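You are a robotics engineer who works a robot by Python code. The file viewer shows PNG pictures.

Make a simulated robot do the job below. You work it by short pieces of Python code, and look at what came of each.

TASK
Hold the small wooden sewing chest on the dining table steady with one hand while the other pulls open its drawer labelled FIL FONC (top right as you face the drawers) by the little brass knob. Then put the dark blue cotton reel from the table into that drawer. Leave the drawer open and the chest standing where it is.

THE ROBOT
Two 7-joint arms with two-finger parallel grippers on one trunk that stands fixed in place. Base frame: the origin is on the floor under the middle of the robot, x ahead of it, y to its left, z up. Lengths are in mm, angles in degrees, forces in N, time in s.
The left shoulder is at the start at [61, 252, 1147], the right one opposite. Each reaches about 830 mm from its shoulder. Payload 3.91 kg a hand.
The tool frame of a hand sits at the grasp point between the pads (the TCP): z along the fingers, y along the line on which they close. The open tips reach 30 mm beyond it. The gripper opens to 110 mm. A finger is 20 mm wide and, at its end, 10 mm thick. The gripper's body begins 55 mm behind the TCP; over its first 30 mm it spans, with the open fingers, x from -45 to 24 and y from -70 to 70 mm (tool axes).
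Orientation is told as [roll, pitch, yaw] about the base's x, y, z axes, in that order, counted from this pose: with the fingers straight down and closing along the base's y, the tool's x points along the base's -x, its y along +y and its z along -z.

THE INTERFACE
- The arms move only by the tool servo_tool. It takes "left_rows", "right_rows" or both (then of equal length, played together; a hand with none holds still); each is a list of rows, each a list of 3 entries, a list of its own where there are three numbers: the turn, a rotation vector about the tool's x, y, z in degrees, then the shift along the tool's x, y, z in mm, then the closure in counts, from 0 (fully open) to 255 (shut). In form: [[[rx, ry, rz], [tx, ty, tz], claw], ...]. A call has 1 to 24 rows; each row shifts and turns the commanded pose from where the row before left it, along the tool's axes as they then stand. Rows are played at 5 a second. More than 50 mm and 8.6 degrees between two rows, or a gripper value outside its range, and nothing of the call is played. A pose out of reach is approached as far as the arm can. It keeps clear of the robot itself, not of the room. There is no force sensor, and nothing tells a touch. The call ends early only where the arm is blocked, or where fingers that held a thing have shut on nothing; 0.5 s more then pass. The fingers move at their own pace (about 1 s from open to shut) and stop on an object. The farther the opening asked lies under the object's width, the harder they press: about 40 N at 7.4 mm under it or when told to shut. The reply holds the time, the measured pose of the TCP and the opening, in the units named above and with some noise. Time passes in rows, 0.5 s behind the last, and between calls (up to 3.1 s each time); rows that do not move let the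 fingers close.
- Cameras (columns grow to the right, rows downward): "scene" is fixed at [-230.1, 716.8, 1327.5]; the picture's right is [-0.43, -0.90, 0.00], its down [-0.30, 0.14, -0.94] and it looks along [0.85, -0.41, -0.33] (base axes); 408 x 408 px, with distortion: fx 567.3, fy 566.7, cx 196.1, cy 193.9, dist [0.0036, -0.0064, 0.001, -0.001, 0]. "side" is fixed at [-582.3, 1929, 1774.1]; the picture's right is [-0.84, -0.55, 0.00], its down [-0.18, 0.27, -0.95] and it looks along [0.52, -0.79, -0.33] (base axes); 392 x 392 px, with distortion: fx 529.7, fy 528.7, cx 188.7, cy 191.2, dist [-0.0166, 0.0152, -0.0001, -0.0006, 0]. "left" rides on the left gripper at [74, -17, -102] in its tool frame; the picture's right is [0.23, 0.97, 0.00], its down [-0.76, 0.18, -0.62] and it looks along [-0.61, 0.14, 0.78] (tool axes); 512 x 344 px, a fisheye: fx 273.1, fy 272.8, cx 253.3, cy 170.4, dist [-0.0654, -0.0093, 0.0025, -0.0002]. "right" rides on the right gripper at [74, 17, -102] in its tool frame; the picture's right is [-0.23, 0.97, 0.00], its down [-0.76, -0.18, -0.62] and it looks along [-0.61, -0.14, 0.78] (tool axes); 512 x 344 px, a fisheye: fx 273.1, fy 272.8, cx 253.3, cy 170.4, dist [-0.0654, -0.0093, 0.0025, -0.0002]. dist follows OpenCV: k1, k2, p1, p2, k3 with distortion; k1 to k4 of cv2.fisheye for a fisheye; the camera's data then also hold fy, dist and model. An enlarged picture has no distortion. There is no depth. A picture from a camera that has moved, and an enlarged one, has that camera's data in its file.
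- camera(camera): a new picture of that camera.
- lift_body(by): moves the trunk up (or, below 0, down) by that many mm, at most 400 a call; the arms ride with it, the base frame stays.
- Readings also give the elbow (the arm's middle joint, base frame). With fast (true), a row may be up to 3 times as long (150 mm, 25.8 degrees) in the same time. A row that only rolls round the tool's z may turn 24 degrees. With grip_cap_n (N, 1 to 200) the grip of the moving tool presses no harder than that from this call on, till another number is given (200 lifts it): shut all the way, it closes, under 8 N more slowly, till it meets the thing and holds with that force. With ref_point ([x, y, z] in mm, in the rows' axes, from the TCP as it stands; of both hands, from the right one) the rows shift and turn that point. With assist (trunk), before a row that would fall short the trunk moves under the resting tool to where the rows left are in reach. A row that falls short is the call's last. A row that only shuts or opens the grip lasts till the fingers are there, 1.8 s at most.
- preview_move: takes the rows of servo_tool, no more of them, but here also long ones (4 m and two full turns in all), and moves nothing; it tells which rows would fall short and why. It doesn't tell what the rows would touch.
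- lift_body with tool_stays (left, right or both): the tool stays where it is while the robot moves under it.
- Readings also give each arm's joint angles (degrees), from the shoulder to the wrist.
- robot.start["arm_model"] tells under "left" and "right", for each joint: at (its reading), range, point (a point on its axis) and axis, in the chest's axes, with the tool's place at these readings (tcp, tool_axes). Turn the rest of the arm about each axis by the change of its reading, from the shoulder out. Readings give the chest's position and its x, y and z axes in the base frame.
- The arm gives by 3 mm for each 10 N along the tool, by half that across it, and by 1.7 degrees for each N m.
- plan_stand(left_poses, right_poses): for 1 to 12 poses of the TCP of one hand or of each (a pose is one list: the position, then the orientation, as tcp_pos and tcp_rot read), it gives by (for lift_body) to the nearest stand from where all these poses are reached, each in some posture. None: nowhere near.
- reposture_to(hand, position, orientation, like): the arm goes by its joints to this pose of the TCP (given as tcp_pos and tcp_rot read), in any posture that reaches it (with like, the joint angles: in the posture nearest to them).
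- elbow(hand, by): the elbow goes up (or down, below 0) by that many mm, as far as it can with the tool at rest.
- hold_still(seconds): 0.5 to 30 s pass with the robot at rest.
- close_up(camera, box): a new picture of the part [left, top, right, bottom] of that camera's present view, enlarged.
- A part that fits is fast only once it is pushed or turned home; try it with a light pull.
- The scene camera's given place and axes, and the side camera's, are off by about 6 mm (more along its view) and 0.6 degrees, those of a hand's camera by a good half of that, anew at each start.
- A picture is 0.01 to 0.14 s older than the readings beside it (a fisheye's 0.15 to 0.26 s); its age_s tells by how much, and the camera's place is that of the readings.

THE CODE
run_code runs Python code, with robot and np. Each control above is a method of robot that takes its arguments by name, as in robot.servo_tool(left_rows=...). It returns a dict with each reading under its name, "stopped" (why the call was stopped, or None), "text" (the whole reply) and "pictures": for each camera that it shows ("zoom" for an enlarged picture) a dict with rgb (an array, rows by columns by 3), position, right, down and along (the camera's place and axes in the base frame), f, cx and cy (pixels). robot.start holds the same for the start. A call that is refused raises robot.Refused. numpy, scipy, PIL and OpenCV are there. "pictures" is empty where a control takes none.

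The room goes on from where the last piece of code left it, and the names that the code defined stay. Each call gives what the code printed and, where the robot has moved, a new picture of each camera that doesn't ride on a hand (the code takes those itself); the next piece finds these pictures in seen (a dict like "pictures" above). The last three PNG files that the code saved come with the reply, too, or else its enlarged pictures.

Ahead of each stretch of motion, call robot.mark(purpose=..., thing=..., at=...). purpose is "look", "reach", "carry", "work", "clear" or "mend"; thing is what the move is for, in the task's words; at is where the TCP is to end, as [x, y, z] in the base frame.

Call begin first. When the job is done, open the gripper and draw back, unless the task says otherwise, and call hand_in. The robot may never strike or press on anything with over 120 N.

Request:
begin()

```text
The code runs in /workdir/runs/start0.
time: 0.0
left_tcp_pos: [215.9, 294.7, 1284.0]
left_tcp_rot: [0.0, 0.1, -0.1]
left_finger_gap: 110.2
left_joint angles: [34.7, 122.5, 48.4, 121.7, -27.7, 109.8, -123.4]
left_elbow: [51.1, 520.5, 1342.8]
right_tcp_pos: [363.4, 37.8, 1255.7]
right_tcp_rot: [0.0, -0.1, 0.0]
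right_finger_gap: 110.2
right_joint angles: [144.4, 3.1, -69.1, 84.6, -61.4, 112.4, -87.4]
right_elbow: [349.6, -240.6, 1315.0]
trunk travel left (down, up): [-409.0, 105.0]
chest position: [43.0, -0.3, 1155.5]
chest axes: [[0.8999, 0.0, -0.4361], [0.0, 1.0, 0.0], [0.4361, 0.0, 0.8999]]
at 0 s; pictures: scene, side
```

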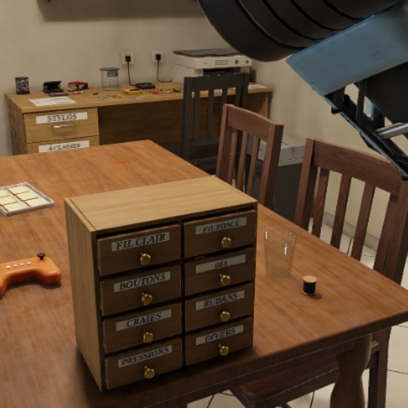

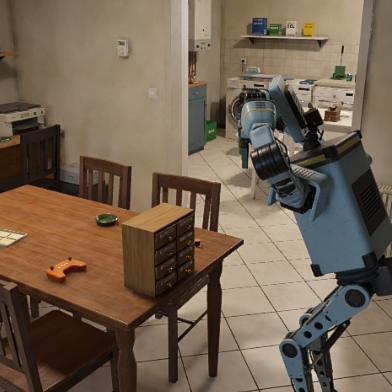

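```python
import numpy as np, cv2, json
from PIL import Image
print(robot.start.keys())
print(robot.start['arm_model'])
for k,v in robot.start['pictures'].items(): print(k,{a:b for a,b in v.items() if a!='rgb'})
P={}
P['s1']=robot.close_up(camera='scene',box=[50,160,290,400])['pictures']
P['s2']=robot.close_up(camera='scene',box=[240,210,340,310])['pictures']
P['d1']=robot.close_up(camera='side',box=[110,195,220,305])['pictures']
for k in P: print(k,{c:{a:b for a,b in v.items() if a!='rgb'} for c,v in P[k].items()})
```

```text
dict_keys(['stopped', 'text', 'time', 'left_tcp_pos', 'left_tcp_rot', 'left_finger_gap', 'left_joint angles', 'left_elbow', 'right_tcp_pos', 'right_tcp_rot', 'right_finger_gap', 'right_joint angles', 'right_elbow', 'trunk travel left (down, up)', 'chest position', 'chest axes', 'pictures', 'arm_model'])
{'left': {'at': [34.71, 122.47, 48.43, 121.73, -27.72, 109.77, -123.43], 'range': [[-66.0, 170.0], [-23.0, 147.0], [-147.0, 147.0], [2.0, 144.0], [-164.0, 164.0], [-115.0, 115.0], [-172.0, 172.0]], 'point': [[20.0, 182.0, 0.0], [20.0, 252.0, 0.0], [-10.5, 336.2, 44.1], [-76.2, 520.7, 173.8], [-49.7, 458.7, 251.3], [17.0, 294.7, 362.2], [41.0, 294.7, 312.7]], 'axis': [[0.0, -1.0, 0.0], [0.822, 0.0, 0.5694], [0.3057, -0.8437, -0.4413], [0.9338, 0.3562, -0.0341], [-0.319, 0.7853, -0.5306], [0.7511, 0.5509, 0.3638], [-0.4359, 0.0001, 0.9]], 'slides': [False, False, False, False, False, False, False], 'tcp': [99.8, 294.6, 191.2], 'tool_axes': [[-0.9, 0.0001, -0.4359], [0.0001, 1.0, -0.0001], [0.4359, -0.0001, -0.9]]}, 'right': {'at': [144.38, 3.14, -69.12, 84.64, -61.45, 112.38, -87.41], 'range': [[-66.0, 170.0], [-23.0, 147.0], [-147.0, 147.0], [2.0, 144.0], [-164.0, 164.0], [-115.0, 115.0], [-172.0, 172.0]], 'point': [[20.0, -182.0, 0.0], [20.0, -252.0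, 0.0], [78.1, -257.5, 81.0], [205.8, -242.2, 277.6], [203.8, -155.7, 333.0], [161.0, 37.3, 400.6], [185.1, 37.3, 351.2]], 'axis': [[0.0, -1.0, 0.0], [0.8129, 0.0, -0.5825], [0.5816, -0.0547, 0.8116], [-0.7708, -0.3559, 0.5283], [-0.2045, 0.9237, 0.3239], [-0.8984, -0.0457, -0.4368], [0.4373, 0.0, -0.8993]], 'slides': [False, False, False, False, False, False, False], 'tcp': [244.1, 37.3, 229.8], 'tool_axes': [[-0.8993, -0.0005, -0.4373], [-0.0004, 1.0, -0.0002], [0.4373, 0.0, -0.8993]]}}
scene {'position': array([-230.1,  716.8, 1327.5]), 'right': array([-0.4318, -0.902 ,  0.    ]), 'down': array([-0.2991,  0.1432, -0.9434]), 'along': array([ 0.8509, -0.4074, -0.3316]), 'f': 567.3, 'cx': 196.1, 'cy': 193.9, 'fy': 566.7, 'dist': array([ 0.0036, -0.0064,  0.001 , -0.001 ,  0.    ]), 'model': 'radial', 'age_s': 0.024}
right {'position': array([ 288.7,   55.3, 1356.5]), 'right': array([2.272e-01, 9.738e-01, 4.000e-04]), 'down': array([ 0.7606, -0.1777,  0.6243]), 'along': array([ 0.6081, -0.1416, -0.7811]), 'f': 273.1, 'cx': 253.3, 'cy': 170.4, 'fy': 272.8, 'dist': array([-0.0654, -0.0093,  0.0025, -0.0002]), 'model': 'fisheye', 'age_s': 0.225}
left {'position': array([ 143.5,  278.3, 1386. ]), 'right': array([-2.269e-01,  9.739e-01,  2.000e-04]), 'down': array([0.7622, 0.1775, 0.6225]), 'along': array([ 0.6062,  0.1414, -0.7827]), 'f': 273.1, 'cx': 253.3, 'cy': 170.4, 'fy': 272.8, 'dist': array([-0.0654, -0.0093,  0.0025, -0.0002]), 'model': 'fisheye', 'age_s': 0.182}
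side {'position': array([-582.3, 1929. , 1774.1]), 'right': array([-0.8363, -0.5483,  0.    ]), 'down': array([-0.1792,  0.2734, -0.9451]), 'along': array([ 0.5182, -0.7903, -0.3269]), 'f': 529.7, 'cx': 188.7, 'cy': 191.2, 'fy': 528.7, 'dist': array([-0.0166,  0.0152, -0.0001, -0.0006,  0.    ]), 'model': 'radial', 'age_s': 0.027}
s1 {'zoom': {'position': array([-230.1,  716.8, 1327.5]), 'right': array([-0.4318, -0.902 ,  0.    ]), 'down': array([-0.2991,  0.1432, -0.9434]), 'along': array([ 0.8509, -0.4074, -0.3316]), 'f': 964.1, 'cx': 248.1, 'cy': 57.7, 'age_s': 0.024}}
s2 {'zoom': {'position': array([-230.1,  716.8, 1327.5]), 'right': array([-0.4318, -0.902 ,  0.    ]), 'down': array([-0.2991,  0.1432, -0.9434]), 'along': array([ 0.8509, -0.4074, -0.3316]), 'f': 2312.9, 'cx': -179.0, 'cy': -65.8, 'age_s': 0.024}}
d1 {'zoom': {'position': array([-582.3, 1929. , 1774.1]), 'right': array([-0.8363, -0.5483,  0.    ]), 'down': array([-0.1792,  0.2734, -0.9451]), 'along': array([ 0.5182, -0.7903, -0.3269]), 'f': 1882.0, 'cx': 280.0, 'cy': -13.6, 'age_s': 0.027}}
at 0 s; pictures: 002_zoom.png, 003_zoom.png, 004_zoom.png
```

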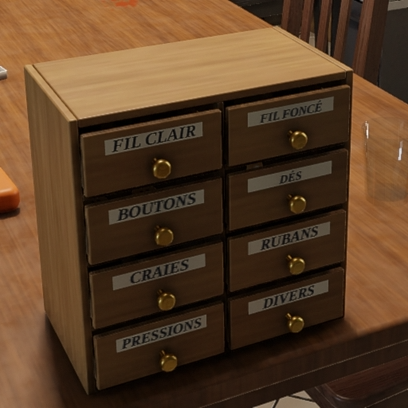

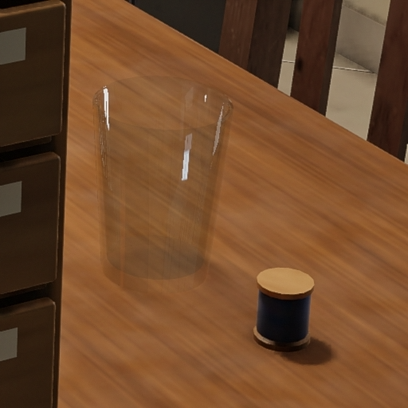

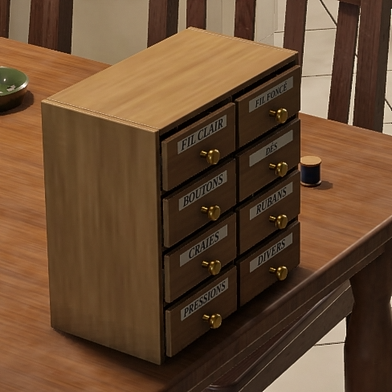

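```python
def save(p,name,s=2):
    im=Image.fromarray(p['rgb']); im=im.resize((im.width*s,im.height*s),Image.LANCZOS); im.save(name)
P['L0']=robot.camera(camera='left')['pictures']['left']
P['R0']=robot.camera(camera='right')['pictures']['right']
save(P['L0'],'L0.png');save(P['R0'],'R0.png')
save(robot.start['pictures']['side'],'side.png',3)
```

```text
at 0 s; pictures: L0.png, R0.png, side.png
```

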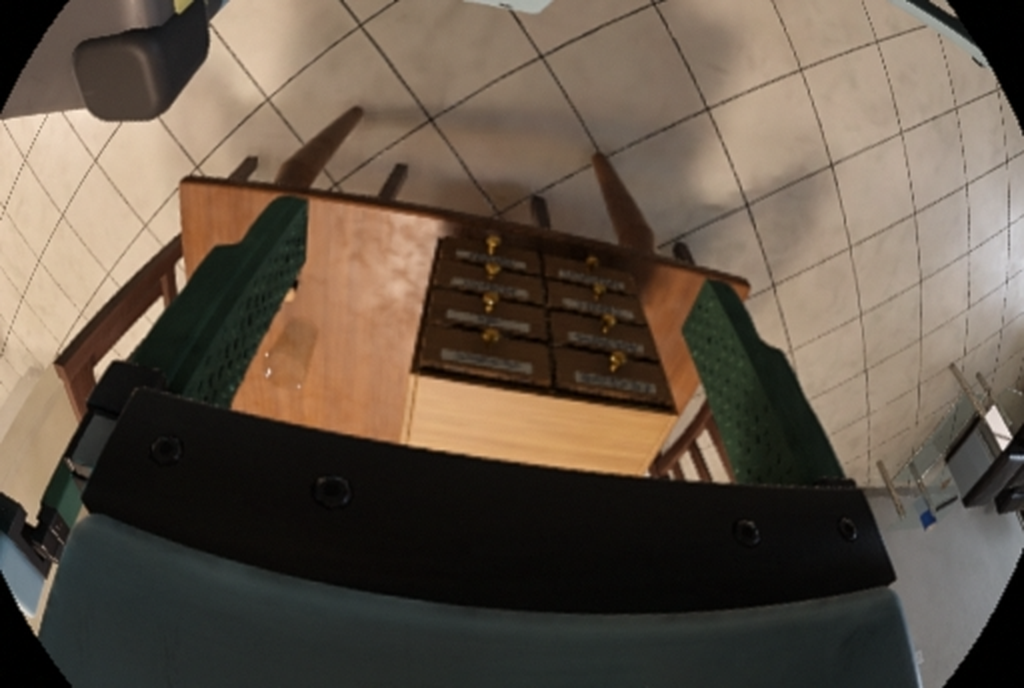

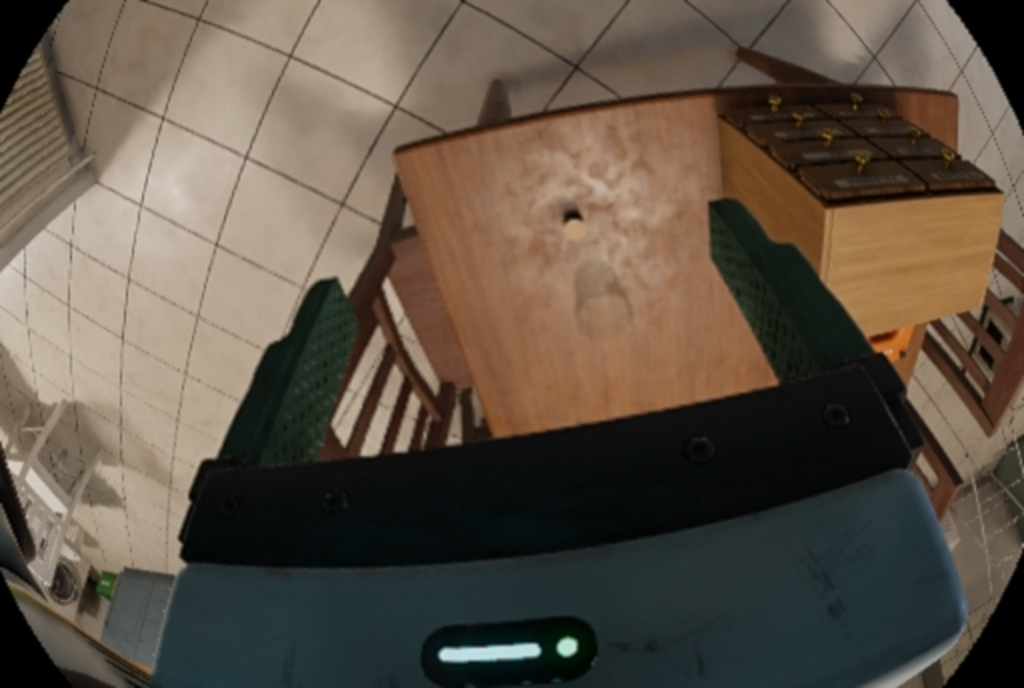

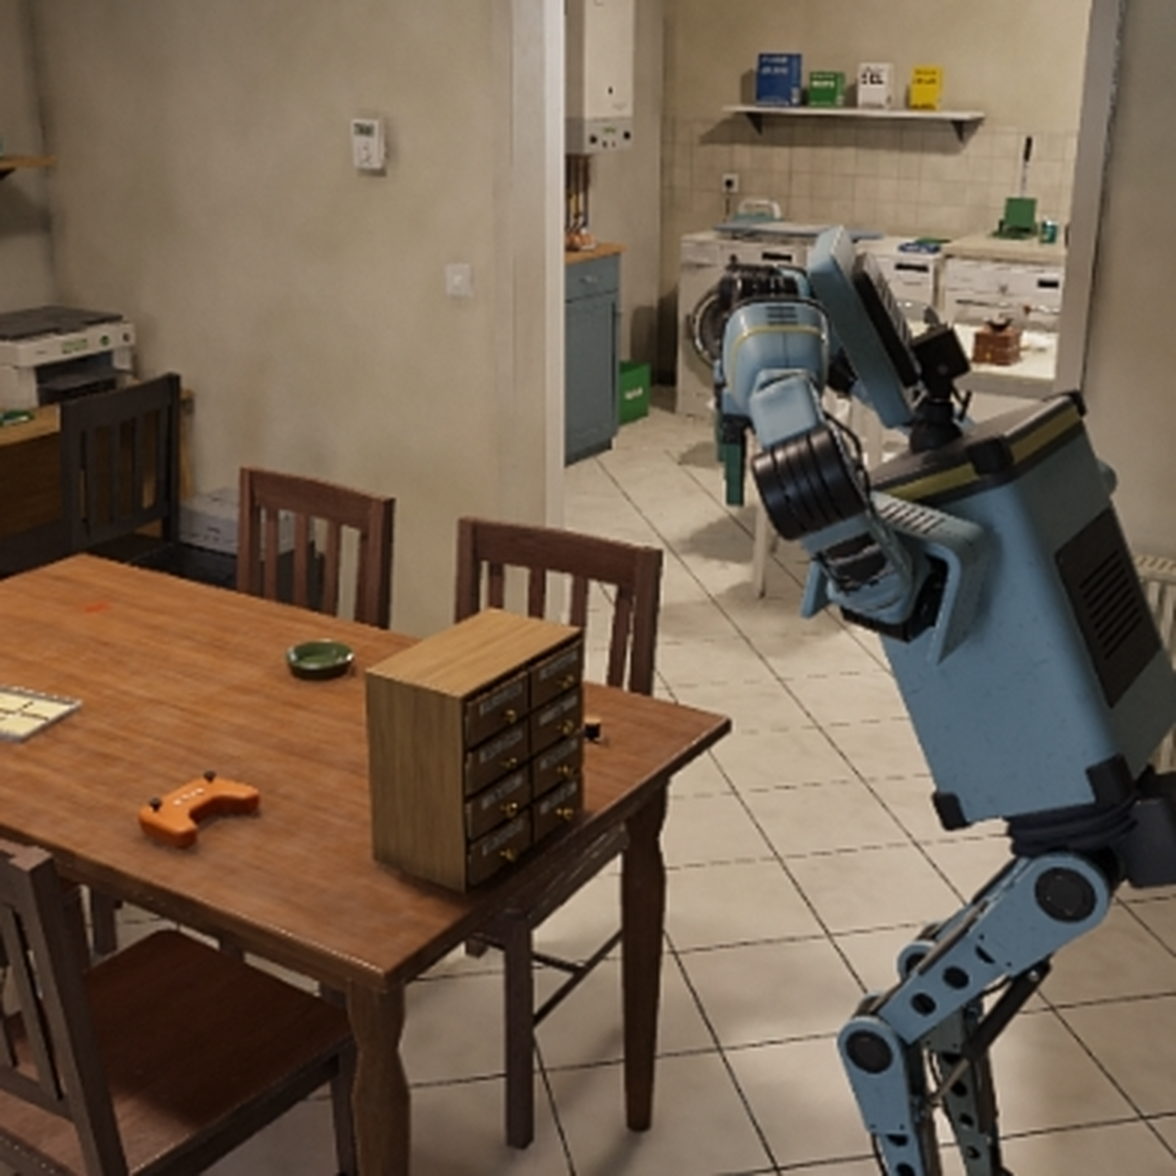

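```python
def cu(cam,box,key,s=2):
    p=robot.close_up(camera=cam,box=box)['pictures']['zoom']; P[key]=p; save(p,key+'.png',s); print(key,p['rgb'].shape,{a:b for a,b in p.items() if a!='rgb'}); return p
for k in ['s1','s2','d1']: P[k]=P[k]['zoom']
cu('left',[190,105,350,245],'Lz')
cu('right',[345,35,510,175],'Rz')
save(P['s1'],'s1.png',3)
```

```text
Lz (512, 512, 3) {'position': array([ 143.5,  278.3, 1386. ]), 'right': array([-2.269e-01,  9.739e-01,  2.000e-04]), 'down': array([0.7622, 0.1775, 0.6225]), 'along': array([ 0.6062,  0.1414, -0.7827]), 'f': 812.1, 'cx': 198.3, 'cy': 240.1, 'age_s': 0.182}
Rz (512, 512, 3) {'position': array([ 288.7,   55.3, 1356.5]), 'right': array([2.272e-01, 9.738e-01, 4.000e-04]), 'down': array([ 0.7606, -0.1777,  0.6243]), 'along': array([ 0.6081, -0.1416, -0.7811]), 'f': 235.6, 'cx': 6.6, 'cy': 505.0, 'age_s': 0.225}
at 0 s; pictures: Lz.png, Rz.png, s1.png
```

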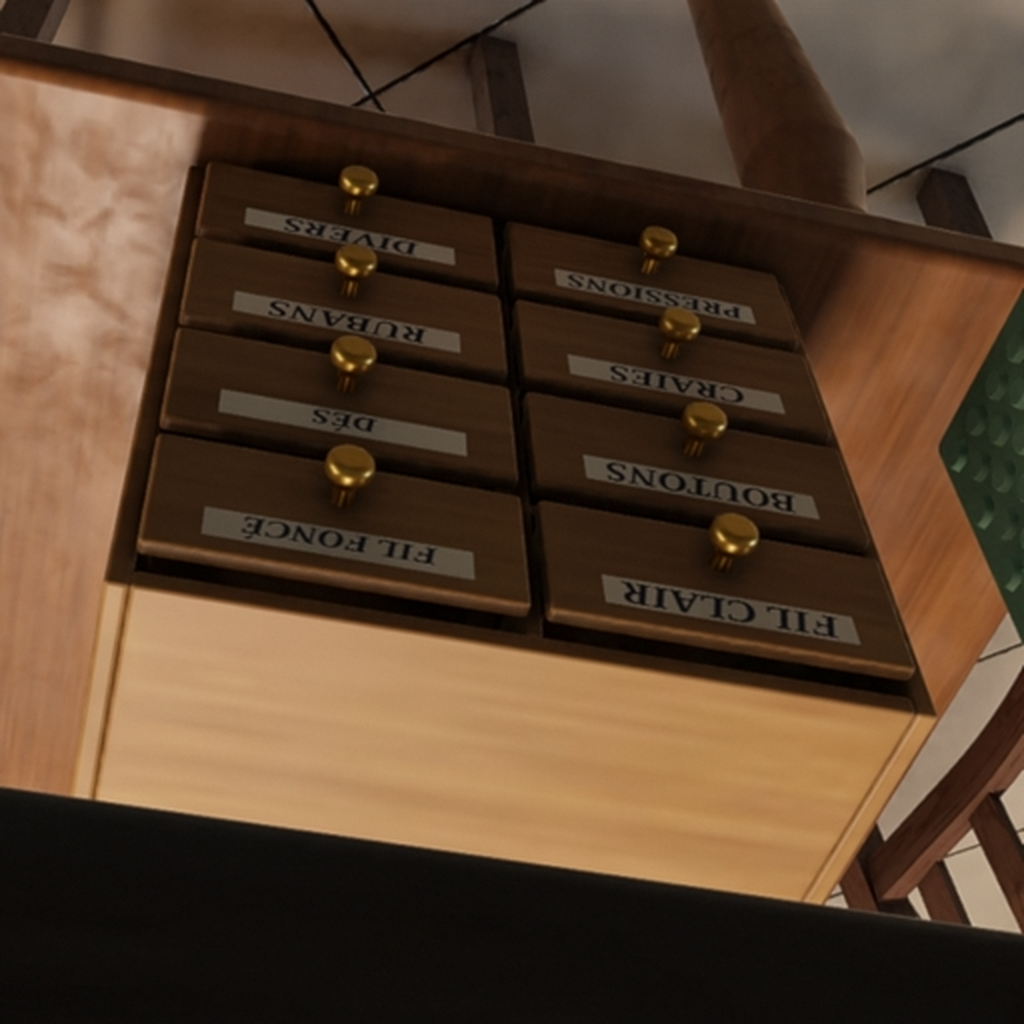

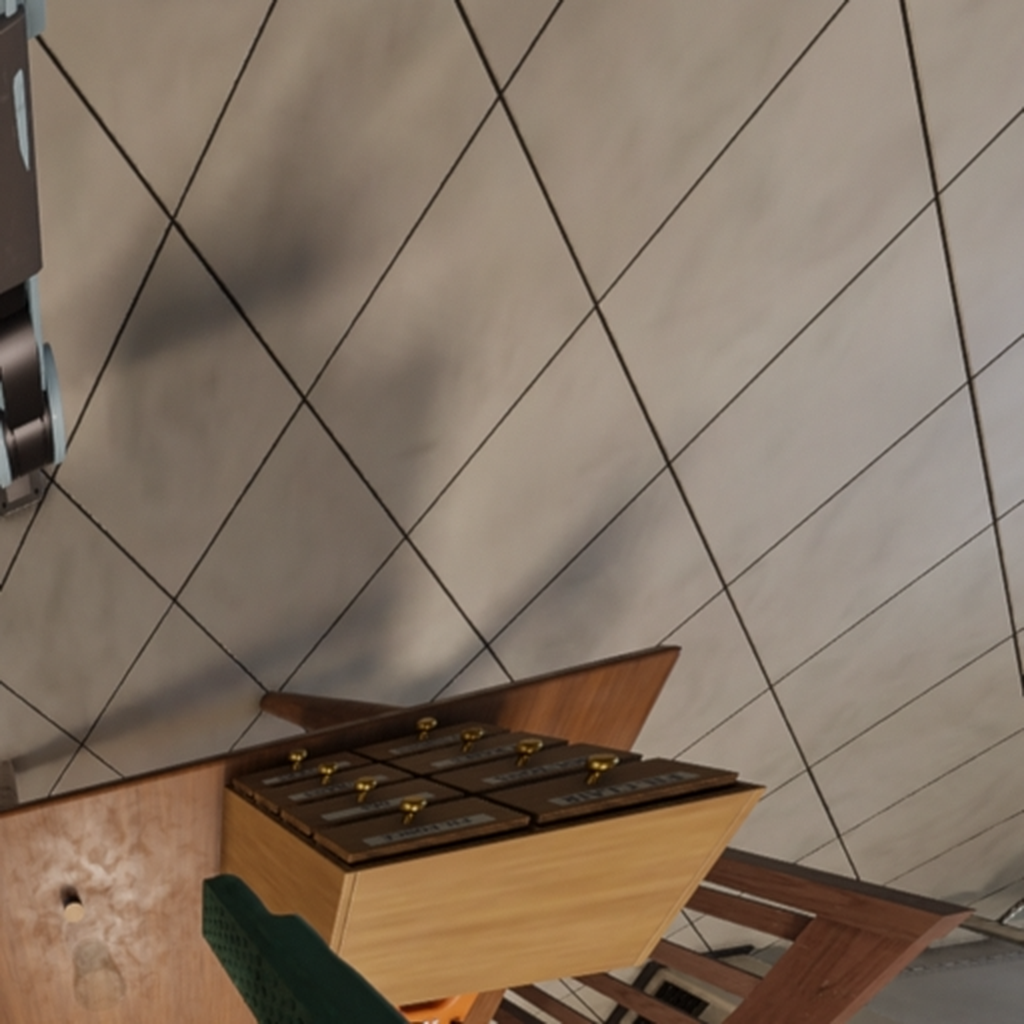

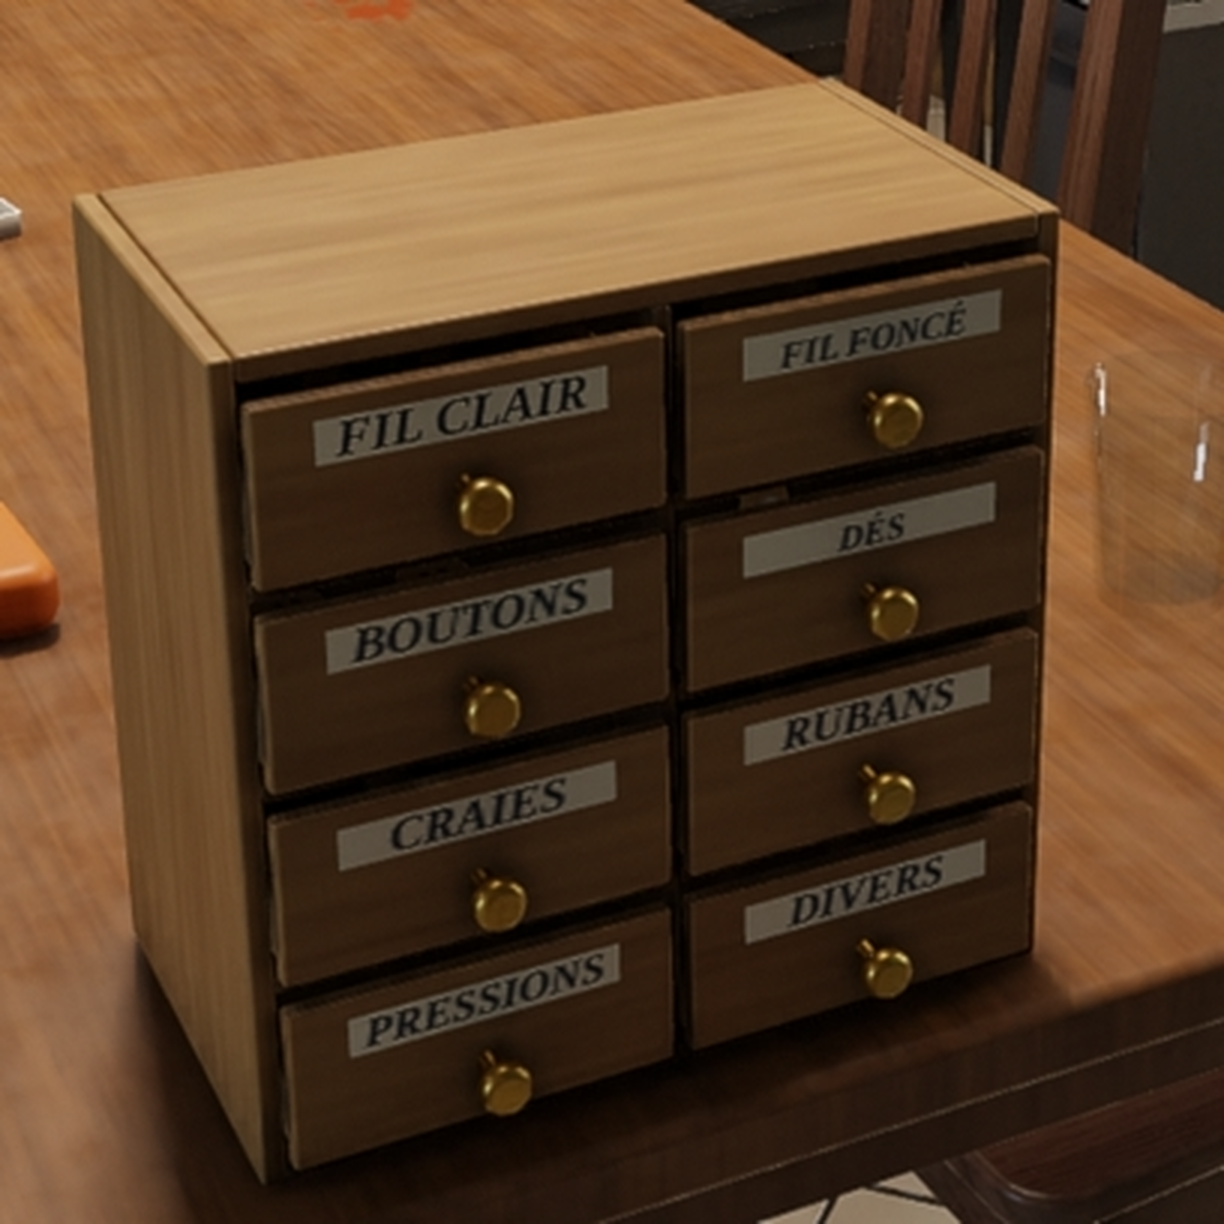

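```python
def ray(p,u,v,s=1):
    u=(u+0.5)/s-0.5; v=(v+0.5)/s-0.5
    K=np.array([[p['f'],0,p['cx']],[0,p.get('fy',p['f']),p['cy']],[0,0,1.]])
    pt=np.array([[[u,v]]],float)
    if p.get('model')=='fisheye': x,y=cv2.fisheye.undistortPoints(pt,K,np.array(p['dist']))[0,0]
    elif 'dist' in p: x,y=cv2.undistortPoints(pt,K,np.array(p['dist']))[0,0]
    else: x,y=(u-p['cx'])/p['f'],(v-p['cy'])/p['f']
    d=x*np.array(p['right'])+y*np.array(p['down'])+np.array(p['along'])
    return np.array(p['position'],float),d/np.linalg.norm(d)
def tri(rs):
    A=np.zeros((3,3));b=np.zeros(3)
    for o,d in rs:
        M=np.eye(3)-np.outer(d,d);A+=M;b+=M@o
    X=np.linalg.solve(A,b)
    return X,[round(float(np.linalg.norm(np.cross(X-o,d))),1) for o,d in rs]
def onz(r,z): o,d=r; return o+d*(z-o[2])/d[2]
def proj(p,X,s=1):
    X=np.array(X,float)-p['position']; c=np.array([X@p['right'],X@p['down'],X@p['along']])
    K=np.array([[p['f'],0,p['cx']],[0,p.get('fy',p['f']),p['cy']],[0,0,1.]])
    if p.get('model')=='fisheye': uv=cv2.fisheye.projectPoints(c.reshape(1,1,3),np.zeros(3),np.zeros(3),K,np.array(p['dist']))[0].ravel()
    elif 'dist' in p: uv=cv2.projectPoints(c.reshape(1,1,3),np.zeros(3),np.zeros(3),K,np.array(p['dist']))[0].ravel()
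    else: uv=np.array([p['cx']+p['f']*c[0]/c[2],p['cy']+p['f']*c[1]/c[2]])
    return (uv+0.5)*s-0.5
np.set_printoptions(precision=1,suppress=True)
obs={
'knobFF':[('s1',897,420,3),('Lz',350,466,2),('Rz',413,806,2),('d1',282,114,1)],
'knobFC':[('s1',487,507,3),('Lz',734,535,2),('Rz',603,763,2),('d1',213,156,1)],
'knobDIV':[('s1',888,972,3),('Lz',358,182,2),('Rz',298,756,2),('d1',282,273,1)],
'knobPR':[('s1',507,1088,3),('Lz',658,242,2),('Rz',427,724,2),('d1',215,320,1)],
'TFL':[('s1',211,364,3),('Lz',934,715,2),('Rz',766,787,2),('d1',156,131,1)],
'TFR':[('s1',1059,209,3),('Lz',106,581,2),('Rz',343,874,2),('d1',298,52,1)],
'TBL':[('s1',74,197,3),('Rz',643,963,2),('d1',41,101,1)],
'TBR':[('s1',832,78,3),('d1',190,27,1)],
'BFL':[('s1',266,1186,3),('d1',161,366,1)],
'BFR':[('s1',1034,951,3),('Lz',191,167,2),('Rz',225,786,2)],
'BBL':[('s1',135,936,3),('d1',52,327,1)],
'reeltop':[('s2',285,281,1),('R0',574,229,2),('d1',310,160,1)],
}
T={}
for k,o in obs.items():
    X,e=tri([ray(P[c],u,v,s) for c,u,v,s in o]);T[k]=X;print(k,X,e)
    o2=[x for x in o if x[0]!='d1']
    if len(o2)>1: print('    ',*tri([ray(P[c],u,v,s) for c,u,v,s in o2]))
cu('right',[250,90,340,180],'Rz2')
```

```text
knobFF [461.5 335.8 970.2] [2.4, 1.8, 0.9, 3.2]
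     [461.6 335.5 971.7] [0.9, 1.4, 1.6]
knobFC [461.4 466.7 969.1] [2.5, 2.8, 1.8, 2.9]
     [461.4 466.2 970.5] [1.0, 2.4, 2.5]
knobDIV [461.9 335.7 776.4] [2.7, 1.7, 0.7, 4.1]
     [461.5 335.3 779.7] [0.3, 0.8, 0.5]
knobPR [461.5 466.4 775.9] [1.8, 1.8, 0.5, 2.4]
     [461.3 466.  777.7] [0.4, 1.5, 1.2]
TFL [ 483.3  535.3 1016.2] [2.9, 3.3, 3.8, 2.4]
     [ 484.   535.4 1016.6] [2.2, 2.9, 4.3]
TFR [ 484.6  266.4 1016.8] [4.1, 2.5, 2.9, 3.8]
     [ 483.9  266.1 1019.2] [2.3, 1.7, 3.9]
TBL [ 630.8  536.9 1015.2] [4.5, 3.5, 1.2]
     [ 630.6  536.5 1016. ] [3.9, 3.9]
TBR [ 628.3  273.  1019.7] [3.8, 3.8]
BFL [483.3 535.4 746.9] [2.7, 2.7]
BFR [483.3 267.  754.6] [0.6, 1.1, 0.6]
     [483.3 267.  754.6] [0.6, 1.1, 0.6]
BBL [628.8 538.4 748.7] [1.4, 1.4]
reeltop [591.6  67.7 781.7] [4.6, 2.8, 3.1]
     [588.8  68.2 786.6] [2.9, 2.9]
Rz2 (512, 512, 3) {'position': array([ 288.7,   55.3, 1356.5]), 'right': array([0.2, 1. , 0. ]), 'down': array([ 0.8, -0.2,  0.6]), 'along': array([ 0.6, -0.1, -0.8]), 'f': 1437.4, 'cx': 17.6, 'cy': 459.2, 'age_s': 0.225}
at 0 s; pictures: Rz2.png
```

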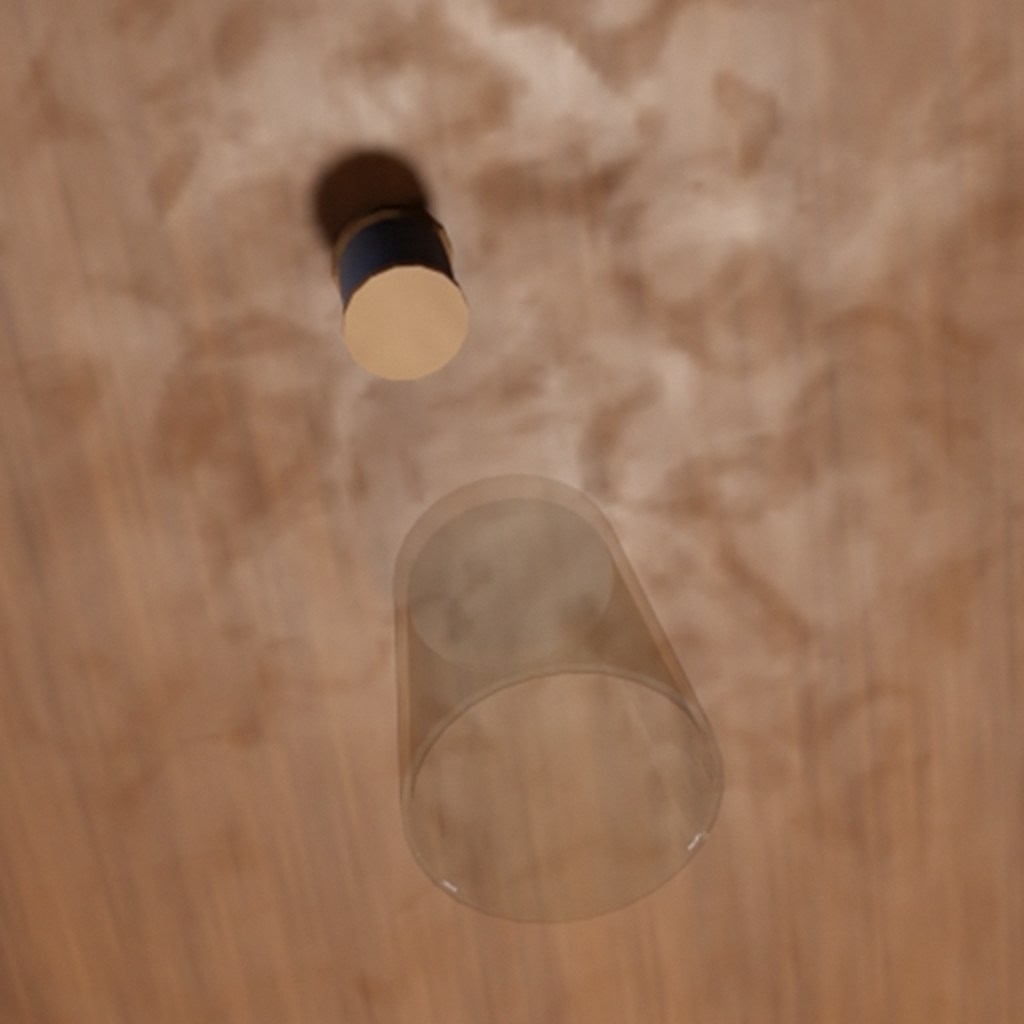

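```python
from scipy.spatial.transform import Rotation as Rot, Slerp
R0=np.diag([-1.,1,-1])
def rpy2R(r): return Rot.from_euler('xyz',r,degrees=True).as_matrix()@R0
def R2rpy(R): return Rot.from_matrix(R@R0.T).as_euler('xyz',degrees=True)
def Rzy(z,y):
    z=np.array(z,float);z/=np.linalg.norm(z);y=np.array(y,float);y-=z*(y@z);y/=np.linalg.norm(y);return np.c_[np.cross(y,z),y,z]
print('reel top',tri([ray(P['s2'],285,281),ray(P['Rz2'],406,323,2)]),tri([ray(P['s2'],285,281),ray(P['Rz2'],406,323,2),ray(P['d1'],310,160)]))
print('glass top',tri([ray(P['s2'],164,101),ray(P['Rz2'],563,793,2)]))
print('glass bot',tri([ray(P['s2'],156,265),ray(P['Rz2'],508,572,2)]))
for u,v in [(402,800),(724,780),(570,663),(550,922)]: print(onz(ray(P['Rz2'],u,v,2),848))
for u,v in [(343,326),(469,319),(410,265),(402,380)]: print(onz(ray(P['Rz2'],u,v,2),784))
for u,v in [(395,152),(700,92),(957,97)]: print('table edge',onz(ray(P['R0'],u,v,2),751))
cu('side',[160,205,200,245],'d2',2)
cu('scene',[180,200,260,280],'s3',2)
cu('left',[205,145,280,205],'Lz2',2)
```

```text
reel top (array([590. ,  69. , 787.1]), [1.4, 1.4]) (array([592.1,  68.6, 782.3]), [4.0, 0.8, 3.5])
glass top (array([676.8,  84.9, 851.5]), [2.8, 2.8])
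glass bot (array([678. ,  84.3, 757.5]), [2.0, 2.0])
[670.4  48.9 848. ]
[681.  118.1 848. ]
[642.8  88.9 848. ]
[712.   76.4 848. ]
[587.9  54.8 784. ]
[592.5  81.8 784. ]
[576.9  71.2 784. ]
[603.9  65.4 784. ]
table edge [ 453.3 -117.8  751. ]
table edge [450.3 247.4 751. ]
table edge [455.1 712.3 751. ]
d2 (392, 392, 3) {'position': array([-582.3, 1929. , 1774.1]), 'right': array([-0.8, -0.5,  0. ]), 'down': array([-0.2,  0.3, -0.9]), 'along': array([ 0.5, -0.8, -0.3]), 'f': 5181.4, 'cx': 280.6, 'cy': -135.7, 'age_s': 0.027}
s3 (408, 408, 3) {'position': array([-230.1,  716.8, 1327.5]), 'right': array([-0.4, -0.9,  0. ]), 'down': array([-0.3,  0.1, -0.9]), 'along': array([ 0.9, -0.4, -0.3]), 'f': 2892.3, 'cx': 82.0, 'cy': -31.3, 'age_s': 0.024}
Lz2 (512, 512, 3) {'position': array([ 143.5,  278.3, 1386. ]), 'right': array([-0.2,  1. ,  0. ]), 'down': array([0.8, 0.2, 0.6]), 'along': array([ 0.6,  0.1, -0.8]), 'f': 1832.5, 'cx': 330.5, 'cy': 224.2, 'age_s': 0.182}
at 0 s; pictures: d2.png, s3.png, Lz2.png
```

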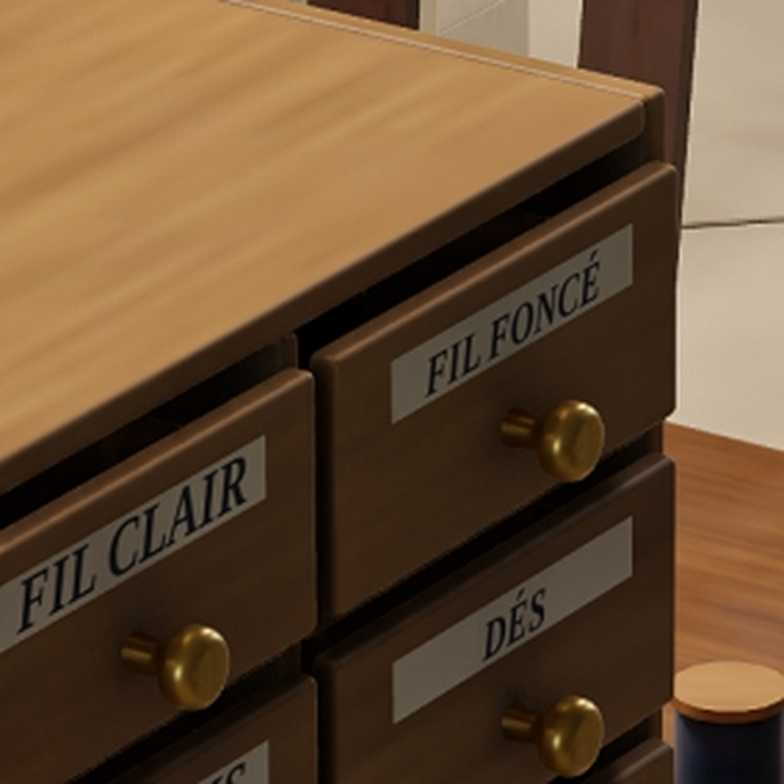

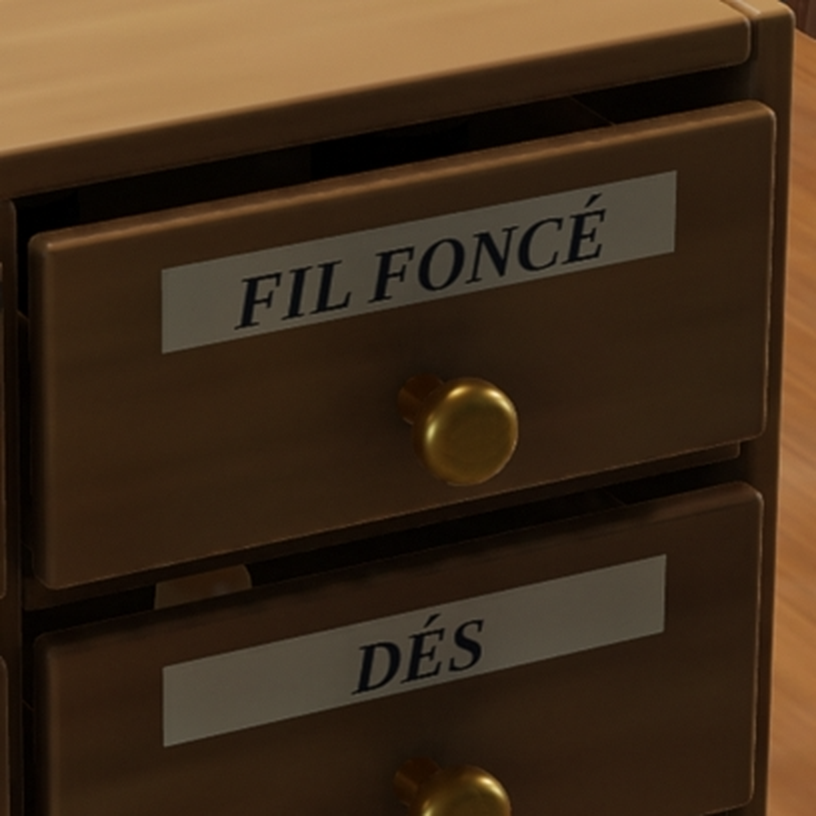

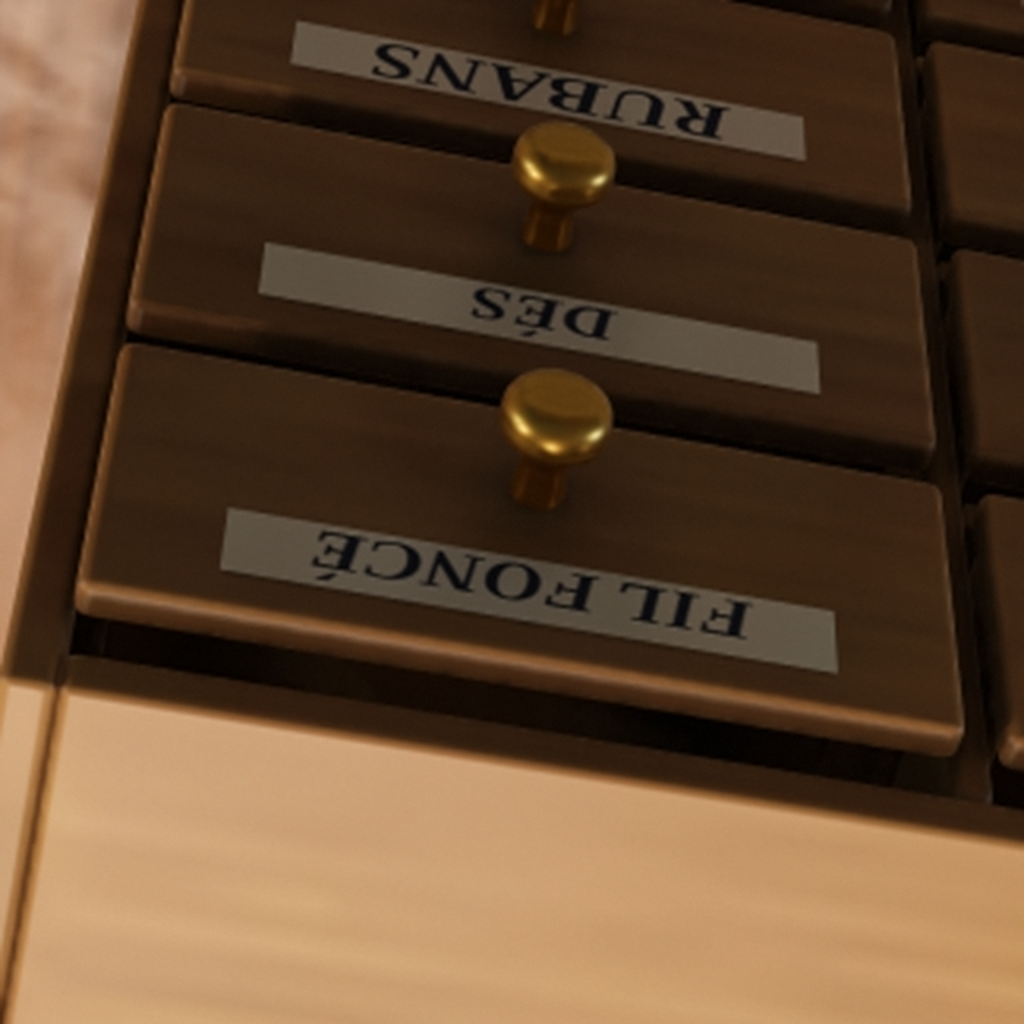

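```python
o2={'labTL':[('s3',162,268,2),('Lz2',838,673,2),('d2',392,361,2)],
'labTR':[('s3',676,170,2),('Lz2',219,569,2),('d2',633,223,2)],
'labBL':[('s3',162,353,2),('Lz2',834,612,2),('d2',392,425,2)],
'labBR':[('s3',674,249,2),('Lz2',228,508,2),('d2',632,285,2)],
'knob':[('s3',466,431,2),('Lz2',557,416,2),('d2',571,441,2)],
'stem':[('s3',422,400,2),('Lz2',539,494,2),('d2',513,427,2)],
'fTL':[('s3',42,245,2),('Lz2',961,735,2),('d2',329,360,2)],
'fTR':[('s3',774,110,2),('Lz2',79,594,2),('d2',677,168,2)],
'fBL':[('s3',48,588,2),('Lz2',941,484,2),('d2',329,615,2)],
'fBR':[('s3',765,433,2),('Lz2',123,344,2),('d2',675,414,2)]}
for k,o in o2.items(): print(k,*tri([ray(P[c],u,v,s) for c,u,v,s in o]),*tri([ray(P[c],u,v,s) for c,u,v,s in o[:2]]))
print('knob dia',104/2/2892.3*((T['knobFF']-P['s3']['position'])@P['s3']['along']))
AM=robot.start['arm_model']
def fk(h,q,st=None):
    st=st or robot.start; m=AM[h]; R=np.eye(3);t=np.zeros(3);pts=[]
    for i in range(7):
        p=np.array(m['point'][i]);a=np.array(m['axis'][i]);a=a/np.linalg.norm(a)
        pts.append(R@p+t)
        Ri=Rot.from_rotvec(a*np.radians(q[i]-m['at'][i])).as_matrix()
        t=t+R@(p-Ri@p);R=R@Ri
    C=np.array(st['chest axes']).T;c=np.array(st['chest position'])
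    return c+C@(R@np.array(m['tcp'])+t),C@R@np.array(m['tool_axes']).T,[c+C@p for p in pts]
for h in ['left','right']:
    p,R,pts=fk(h,AM[h]['at']);print(p,R2rpy(R),np.array(pts))
for e in [2,10,20,40,60,144]:
    q=list(AM['right']['at']);q[3]=e;pts=fk('right',q)[2];print(e,np.linalg.norm(pts[5]-pts[1]))
```

```text
labTL [474.2 380.8 999.4] [2.6, 2.0, 4.2] [ 473.6  380.6 1002.6] [0.4, 0.4]
labTR [475.2 293.  999.1] [2.8, 2.0, 4.5] [ 474.8  293.1 1002.4] [0.1, 0.1]
labBL [474.4 380.7 985.9] [2.6, 2.2, 4.3] [473.9 380.5 989.1] [0.5, 0.5]
labBR [475.4 292.9 985.7] [3.1, 1.9, 4.7] [474.6 293.2 989.5] [0.1, 0.1]
knob [461.2 336.7 969.8] [2.8, 1.8, 4.2] [460.3 336.8 973.4] [0.3, 0.3]
stem [475.2 336.9 969.8] [2.5, 2.4, 4.3] [474.7 337.  973.1] [0.8, 0.8]
fTL [ 476.4  399.  1005.5] [2.6, 2.0, 4.2] [ 475.8  398.8 1008.7] [0.4, 0.4]
fTR [ 477.2  274.7 1005.3] [2.7, 3.0, 5.4] [ 477.7  274.7 1008.4] [0.7, 0.7]
fBL [476.1 399.1 950.9] [2.7, 1.3, 3.3] [474.4 398.8 954.5] [0.3, 0.3]
fBR [477.2 274.2 950.4] [3.2, 2.0, 4.8] [476.4 274.5 954.4] [0.2, 0.2]
knob dia 15.5018197992601
[ 216.2  294.3 1284. ] [-0.  0. -0.] [[  61.   181.7 1146.8]
 [  61.   251.7 1146.8]
 [  52.8  335.9 1199.8]
 [  50.2  520.4 1345.1]
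 [ 107.9  458.4 1403.3]
 [ 216.3  294.4 1474. ]
 [ 216.3  294.4 1419. ]]
[ 362.9   37.  1255.8] [-0.  -0.1  0. ] [[  61.  -182.3 1146.8]
 [  61.  -252.3 1146.8]
 [ 148.6 -257.8 1194.3]
 [ 349.3 -242.5 1315.6]
 [ 371.6 -156.  1366.3]
 [ 362.6   37.  1445.8]
 [ 362.7   37.  1390.8]]
2 640.9665724266664
10 642.8094388971758
20 640.7164192579979
40 621.9783304560724
60 584.3761061664355
144 255.93636855683724
at 0 s; pictures: none, as the robot has not moved
```

```python
ST=dict(robot.start)
def cur(h): return np.array(ST[h+'_tcp_pos'],float),rpy2R(ST[h+'_tcp_rot'])
def rows_from(poses,start,claws):
    p,R=start;out=[]
    if np.isscalar(claws): claws=[claws]*len(poses)
    for (p2,R2),c in zip(poses,claws):
        out.append([[float(x) for x in Rot.from_matrix(R.T@R2).as_rotvec(degrees=True)],[float(x) for x in R.T@(np.array(p2)-p)],int(round(c))]);p,R=np.array(p2,float),R2
    return out
def Rax(a,d): return Rot.from_euler(a,d,degrees=True).as_matrix()
KN=np.array([461.3,336.5,971.5])
def knobR(roll,tilt):
    # fingers along +x, camera below; rolled about base x; then tilted about closing axis
    return Rax('x',roll)@rpy2R([0,-90+tilt,0])
def reelR(yaw,tilt): return rpy2R([0,-tilt,yaw])
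for roll,tilt in [(0,15),(45,25),(90,25),(-90,-25),(60,25)]:
    R=knobR(roll,tilt);p=KN-R[:,2]*22
    poses=[(p-R[:,2]*60,R),(p,R),(p-[90,0,0],R),(p-[120,0,0],R)]
    r=robot.preview_move(right_rows=rows_from(poses,cur('right'),150))
    print(roll,tilt,'z',R[:,2]*100,'x',R[:,0]*100,r['text'],'\n')
```

```text
0 15 z [ 96.6   0.  -25.9] x [-25.9   0.  -96.6] right hand would fall short: row 1, 2, 3, 4 (row 1: the arm would meet the robot's body; short by 254.0 mm and 48.0 degrees; no clear posture reaches the last pose from here; with assist the robot looks for a place from which the rows are in reach) 

45 25 z [ 90.6  29.9 -29.9] x [-42.3  64.1 -64.1] right hand would fall short: row 1, 2, 3, 4 (row 1: the arm would meet the robot's body; short by 179.0 mm and 37.0 degrees; no clear posture reaches the last pose from here; with assist the robot looks for a place from which the rows are in reach) 

90 25 z [90.6 42.3 -0. ] x [-42.3  90.6  -0. ] right hand would fall short: row 1, 2, 3, 4 (row 1: the arm would meet the robot's body; short by 109.0 mm and 30.0 degrees; no clear posture reaches the last pose from here; it does with the tool turned by [0.0, 0.0, 30.0] degrees about the base axes; with assist the robot looks for a place from which the rows are in reach) 

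-90 -25 z [90.6 42.3  0. ] x [ 42.3 -90.6  -0. ] right hand would fall short: row 1, 2, 3, 4 (row 1: the arm would meet the robot's body; short by 279.0 mm and 97.0 degrees; no clear posture reaches the last pose from here; with assist the robot looks for a place from which the rows are in reach) 

60 25 z [ 90.6  36.6 -21.1] x [-42.3  78.5 -45.3] right hand would fall short: row 1, 2, 3, 4 (row 1: the arm would meet the robot's body; short by 160.0 mm and 36.0 degrees; no clear posture reaches the last pose from here; with assist the robot looks for a place from which the rows are in reach)
at 0 s; pictures: scene, side
```

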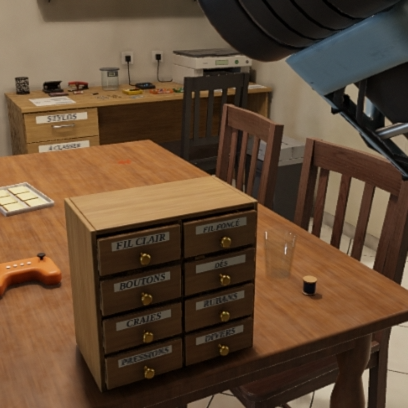

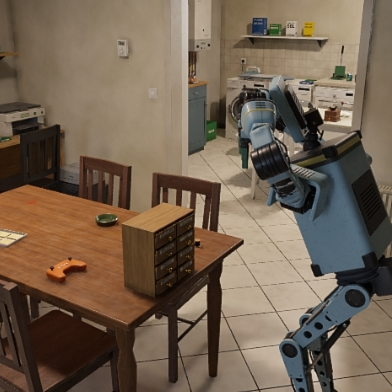

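```python
def pv(h,poses,start=None,c=150):
    r=robot.preview_move(**{h+'_rows':rows_from(poses,start or cur(h),c)});return r
for roll,tilt in [(0,0),(0,20),(0,40),(-45,25),(-90,25),(-90,0),(90,0),(90,-25),(180,-30),(-90,45),(0,-20)]:
    R=knobR(roll,tilt);p=KN-R[:,2]*22
    poses=[(p-R[:,2]*40,R),(p,R),(p-[90,0,0],R),(p-[115,0,0],R)]
    r=pv('left',poses)
    print('L',roll,tilt,'z',R[:,2]*100,'x',R[:,0]*100,r['text'],'\n')
print(r.keys())
for roll,tilt in [(90,45),(90,55),(90,65)]:
    R=knobR(roll,tilt);p=KN-R[:,2]*22
    poses=[(p-R[:,2]*40,R),(p,R),(p-[90,0,0],R)]
    print('R',roll,tilt,pv('right',poses)['text'],'\n')
for yaw,tilt in [(45,20),(45,35),(45,50),(70,35),(90,35),(90,60)]:
    R=reelR(yaw,tilt);p=np.array([560,310,1017])-R[:,2]*30
    print('Rtop',yaw,tilt,pv('right',[(p+[0,0,40],R),(p,R)])['text'],'\n')
```

```text
L 0 0 z [100.   0.  -0.] x [  -0.    0. -100.] left hand would fall short: row 1, 2, 3, 4 (row 1: joint 4 at its end (1 is at the shoulder); short by 262.0 mm and 65.0 degrees; the last pose is in reach with the trunk moved by 50.0 mm; with assist the robot looks for a place from which the rows are in reach) 

L 0 20 z [ 94.    0.  -34.2] x [-34.2   0.  -94. ] left hand would fall short: row 1, 2, 3, 4 (row 1: joint 4 at its end (1 is at the shoulder); short by 222.0 mm and 45.0 degrees; the last pose is in reach with the trunk moved by 100.0 mm; with assist the robot looks for a place from which the rows are in reach) 

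L 0 40 z [ 76.6   0.  -64.3] x [-64.3   0.  -76.6] left hand would fall short: row 1, 2, 3, 4 (row 1: joint 4 at its end (1 is at the shoulder); short by 169.0 mm and 25.0 degrees; the last pose is in reach with the trunk moved by -300.0 mm; with assist the robot looks for a place from which the rows are in reach) 

L -45 25 z [ 90.6 -29.9 -29.9] x [-42.3 -64.1 -64.1] left hand would fall short: row 1, 2, 3, 4 (row 1: joint 4 at its end (1 is at the shoulder); short by 204.0 mm and 45.0 degrees; the last pose is in reach with the trunk moved by 100.0 mm; with assist the robot looks for a place from which the rows are in reach) 

L -90 25 z [ 90.6 -42.3  -0. ] x [-42.3 -90.6  -0. ] left hand would fall short: row 1 (row 1: joint 4 at its end (1 is at the shoulder); short by 191.0 mm and 55.0 degrees; another posture of the arm reaches the last pose; with assist the robot looks for a place from which the rows are in reach) 

L -90 0 z [100.  -0.  -0.] x [  -0. -100.   -0.] left hand would fall short: row 1, 2, 3, 4 (row 1: joint 4 at its end (1 is at the shoulder); short by 241.0 mm and 79.0 degrees; the last pose is in reach with the trunk moved by 50.0 mm; with assist the robot looks for a place from which the rows are in reach) 

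L 90 0 z [100.   0.  -0.] x [ -0. 100.  -0.] left hand would fall short: row 1, 2, 3, 4 (row 1: joint 4 at its end (1 is at the shoulder); short by 261.0 mm and 86.0 degrees; the last pose is in reach with the trunk moved by 50.0 mm; with assist the robot looks for a place from which the rows are in reach) 

L 90 -25 z [ 90.6 -42.3   0. ] x [42.3 90.6 -0. ] left hand would fall short: row 1, 2, 3, 4 (row 1: joint 4 at its end (1 is at the shoulder); short by 272.0 mm and 99.0 degrees; another posture of the arm reaches the last pose; with assist the robot looks for a place from which the rows are in reach) 

L 180 -30 z [ 86.6  -0.  -50. ] x [50.   0.  86.6] left hand would fall short: row 1, 2, 3, 4 (row 1: joint 4, 7 at its end (1 is at the shoulder); short by 208.0 mm and 109.0 degrees; the last pose is in reach with the trunk moved by -350.0 mm; with assist the robot looks for a place from which the rows are in reach) 

L -90 45 z [ 70.7 -70.7  -0. ] x [-70.7 -70.7  -0. ] every row is in reach 

L 0 -20 z [94.   0.  34.2] x [ 34.2   0.  -94. ] left hand would fall short: row 1, 2, 3, 4 (row 1: joint 4 at its end (1 is at the shoulder); short by 295.0 mm and 84.0 degrees; another posture of the arm reaches the last pose; with assist the robot looks for a place from which the rows are in reach) 

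dict_keys(['stopped', 'text', 'left hand would fall short', 'pictures'])
R 90 45 right hand would fall short: row 1, 2, 3 (row 1: joint 5 at its end (1 is at the shoulder); short by 88.0 mm and 22.0 degrees; no clear posture reaches the last pose from here; it does with the tool turned by [-7.0, 7.0, 11.0] degrees about the base axes; with assist the robot looks for a place from which the rows are in reach) 

R 90 55 right hand would fall short: row 1, 2, 3 (row 1: joint 5 at its end (1 is at the shoulder); short by 79.0 mm and 20.0 degrees; another posture of the arm reaches the last pose; with assist the robot looks for a place from which the rows are in reach) 

R 90 65 right hand would fall short: row 2, 3 (row 2: the arm would meet the robot's body; short by 19.0 mm and 0.0 degrees; another posture of the arm reaches the last pose; with assist the robot looks for a place from which the rows are in reach) 

Rtop 45 20 right hand would fall short: row 1, 2 (row 1: the arm would meet the robot's body; short by 236.0 mm and 32.0 degrees; no clear posture reaches the last pose from here; with assist the robot looks for a place from which the rows are in reach) 

Rtop 45 35 right hand would fall short: row 1, 2 (row 1: the arm would meet the robot's body; short by 193.0 mm and 30.0 degrees; no clear posture reaches the last pose from here; it does with the tool turned by [27.0, -3.0, 12.0] degrees about the base axes; with assist the robot looks for a place from which the rows are in reach) 

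Rtop 45 50 right hand would fall short: row 1, 2 (row 1: the arm would meet the robot's body; short by 100.0 mm and 19.0 degrees; no clear posture reaches the last pose from here; it does with the tool turned by [7.0, 7.0, 11.0] degrees about the base axes; with assist the robot looks for a place from which the rows are in reach) 

Rtop 70 35 right hand would fall short: row 1, 2 (row 1: the arm would meet the robot's body; short by 141.0 mm and 30.0 degrees; no clear posture reaches the last pose from here; it does with the tool turned by [28.0, -10.0, 0.0] degrees about the base axes; with assist the robot looks for a place from which the rows are in reach) 

Rtop 90 35 right hand would fall short: row 1, 2 (row 1: the arm would meet the robot's body; short by 128.0 mm and 34.0 degrees; no clear posture reaches the last pose from here; with assist the robot looks for a place from which the rows are in reach) 

Rtop 90 60 right hand would fall short: row 1, 2 (row 1: joint 7 at its end (1 is at the shoulder); short by 77.0 mm and 22.0 degrees; no clear posture reaches the last pose from here; it does with the tool turned by [0.0, -7.0, -13.0] degrees about the base axes; with assist the robot looks for a place from which the rows are in reach)
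at 0 s; pictures: scene, side
```

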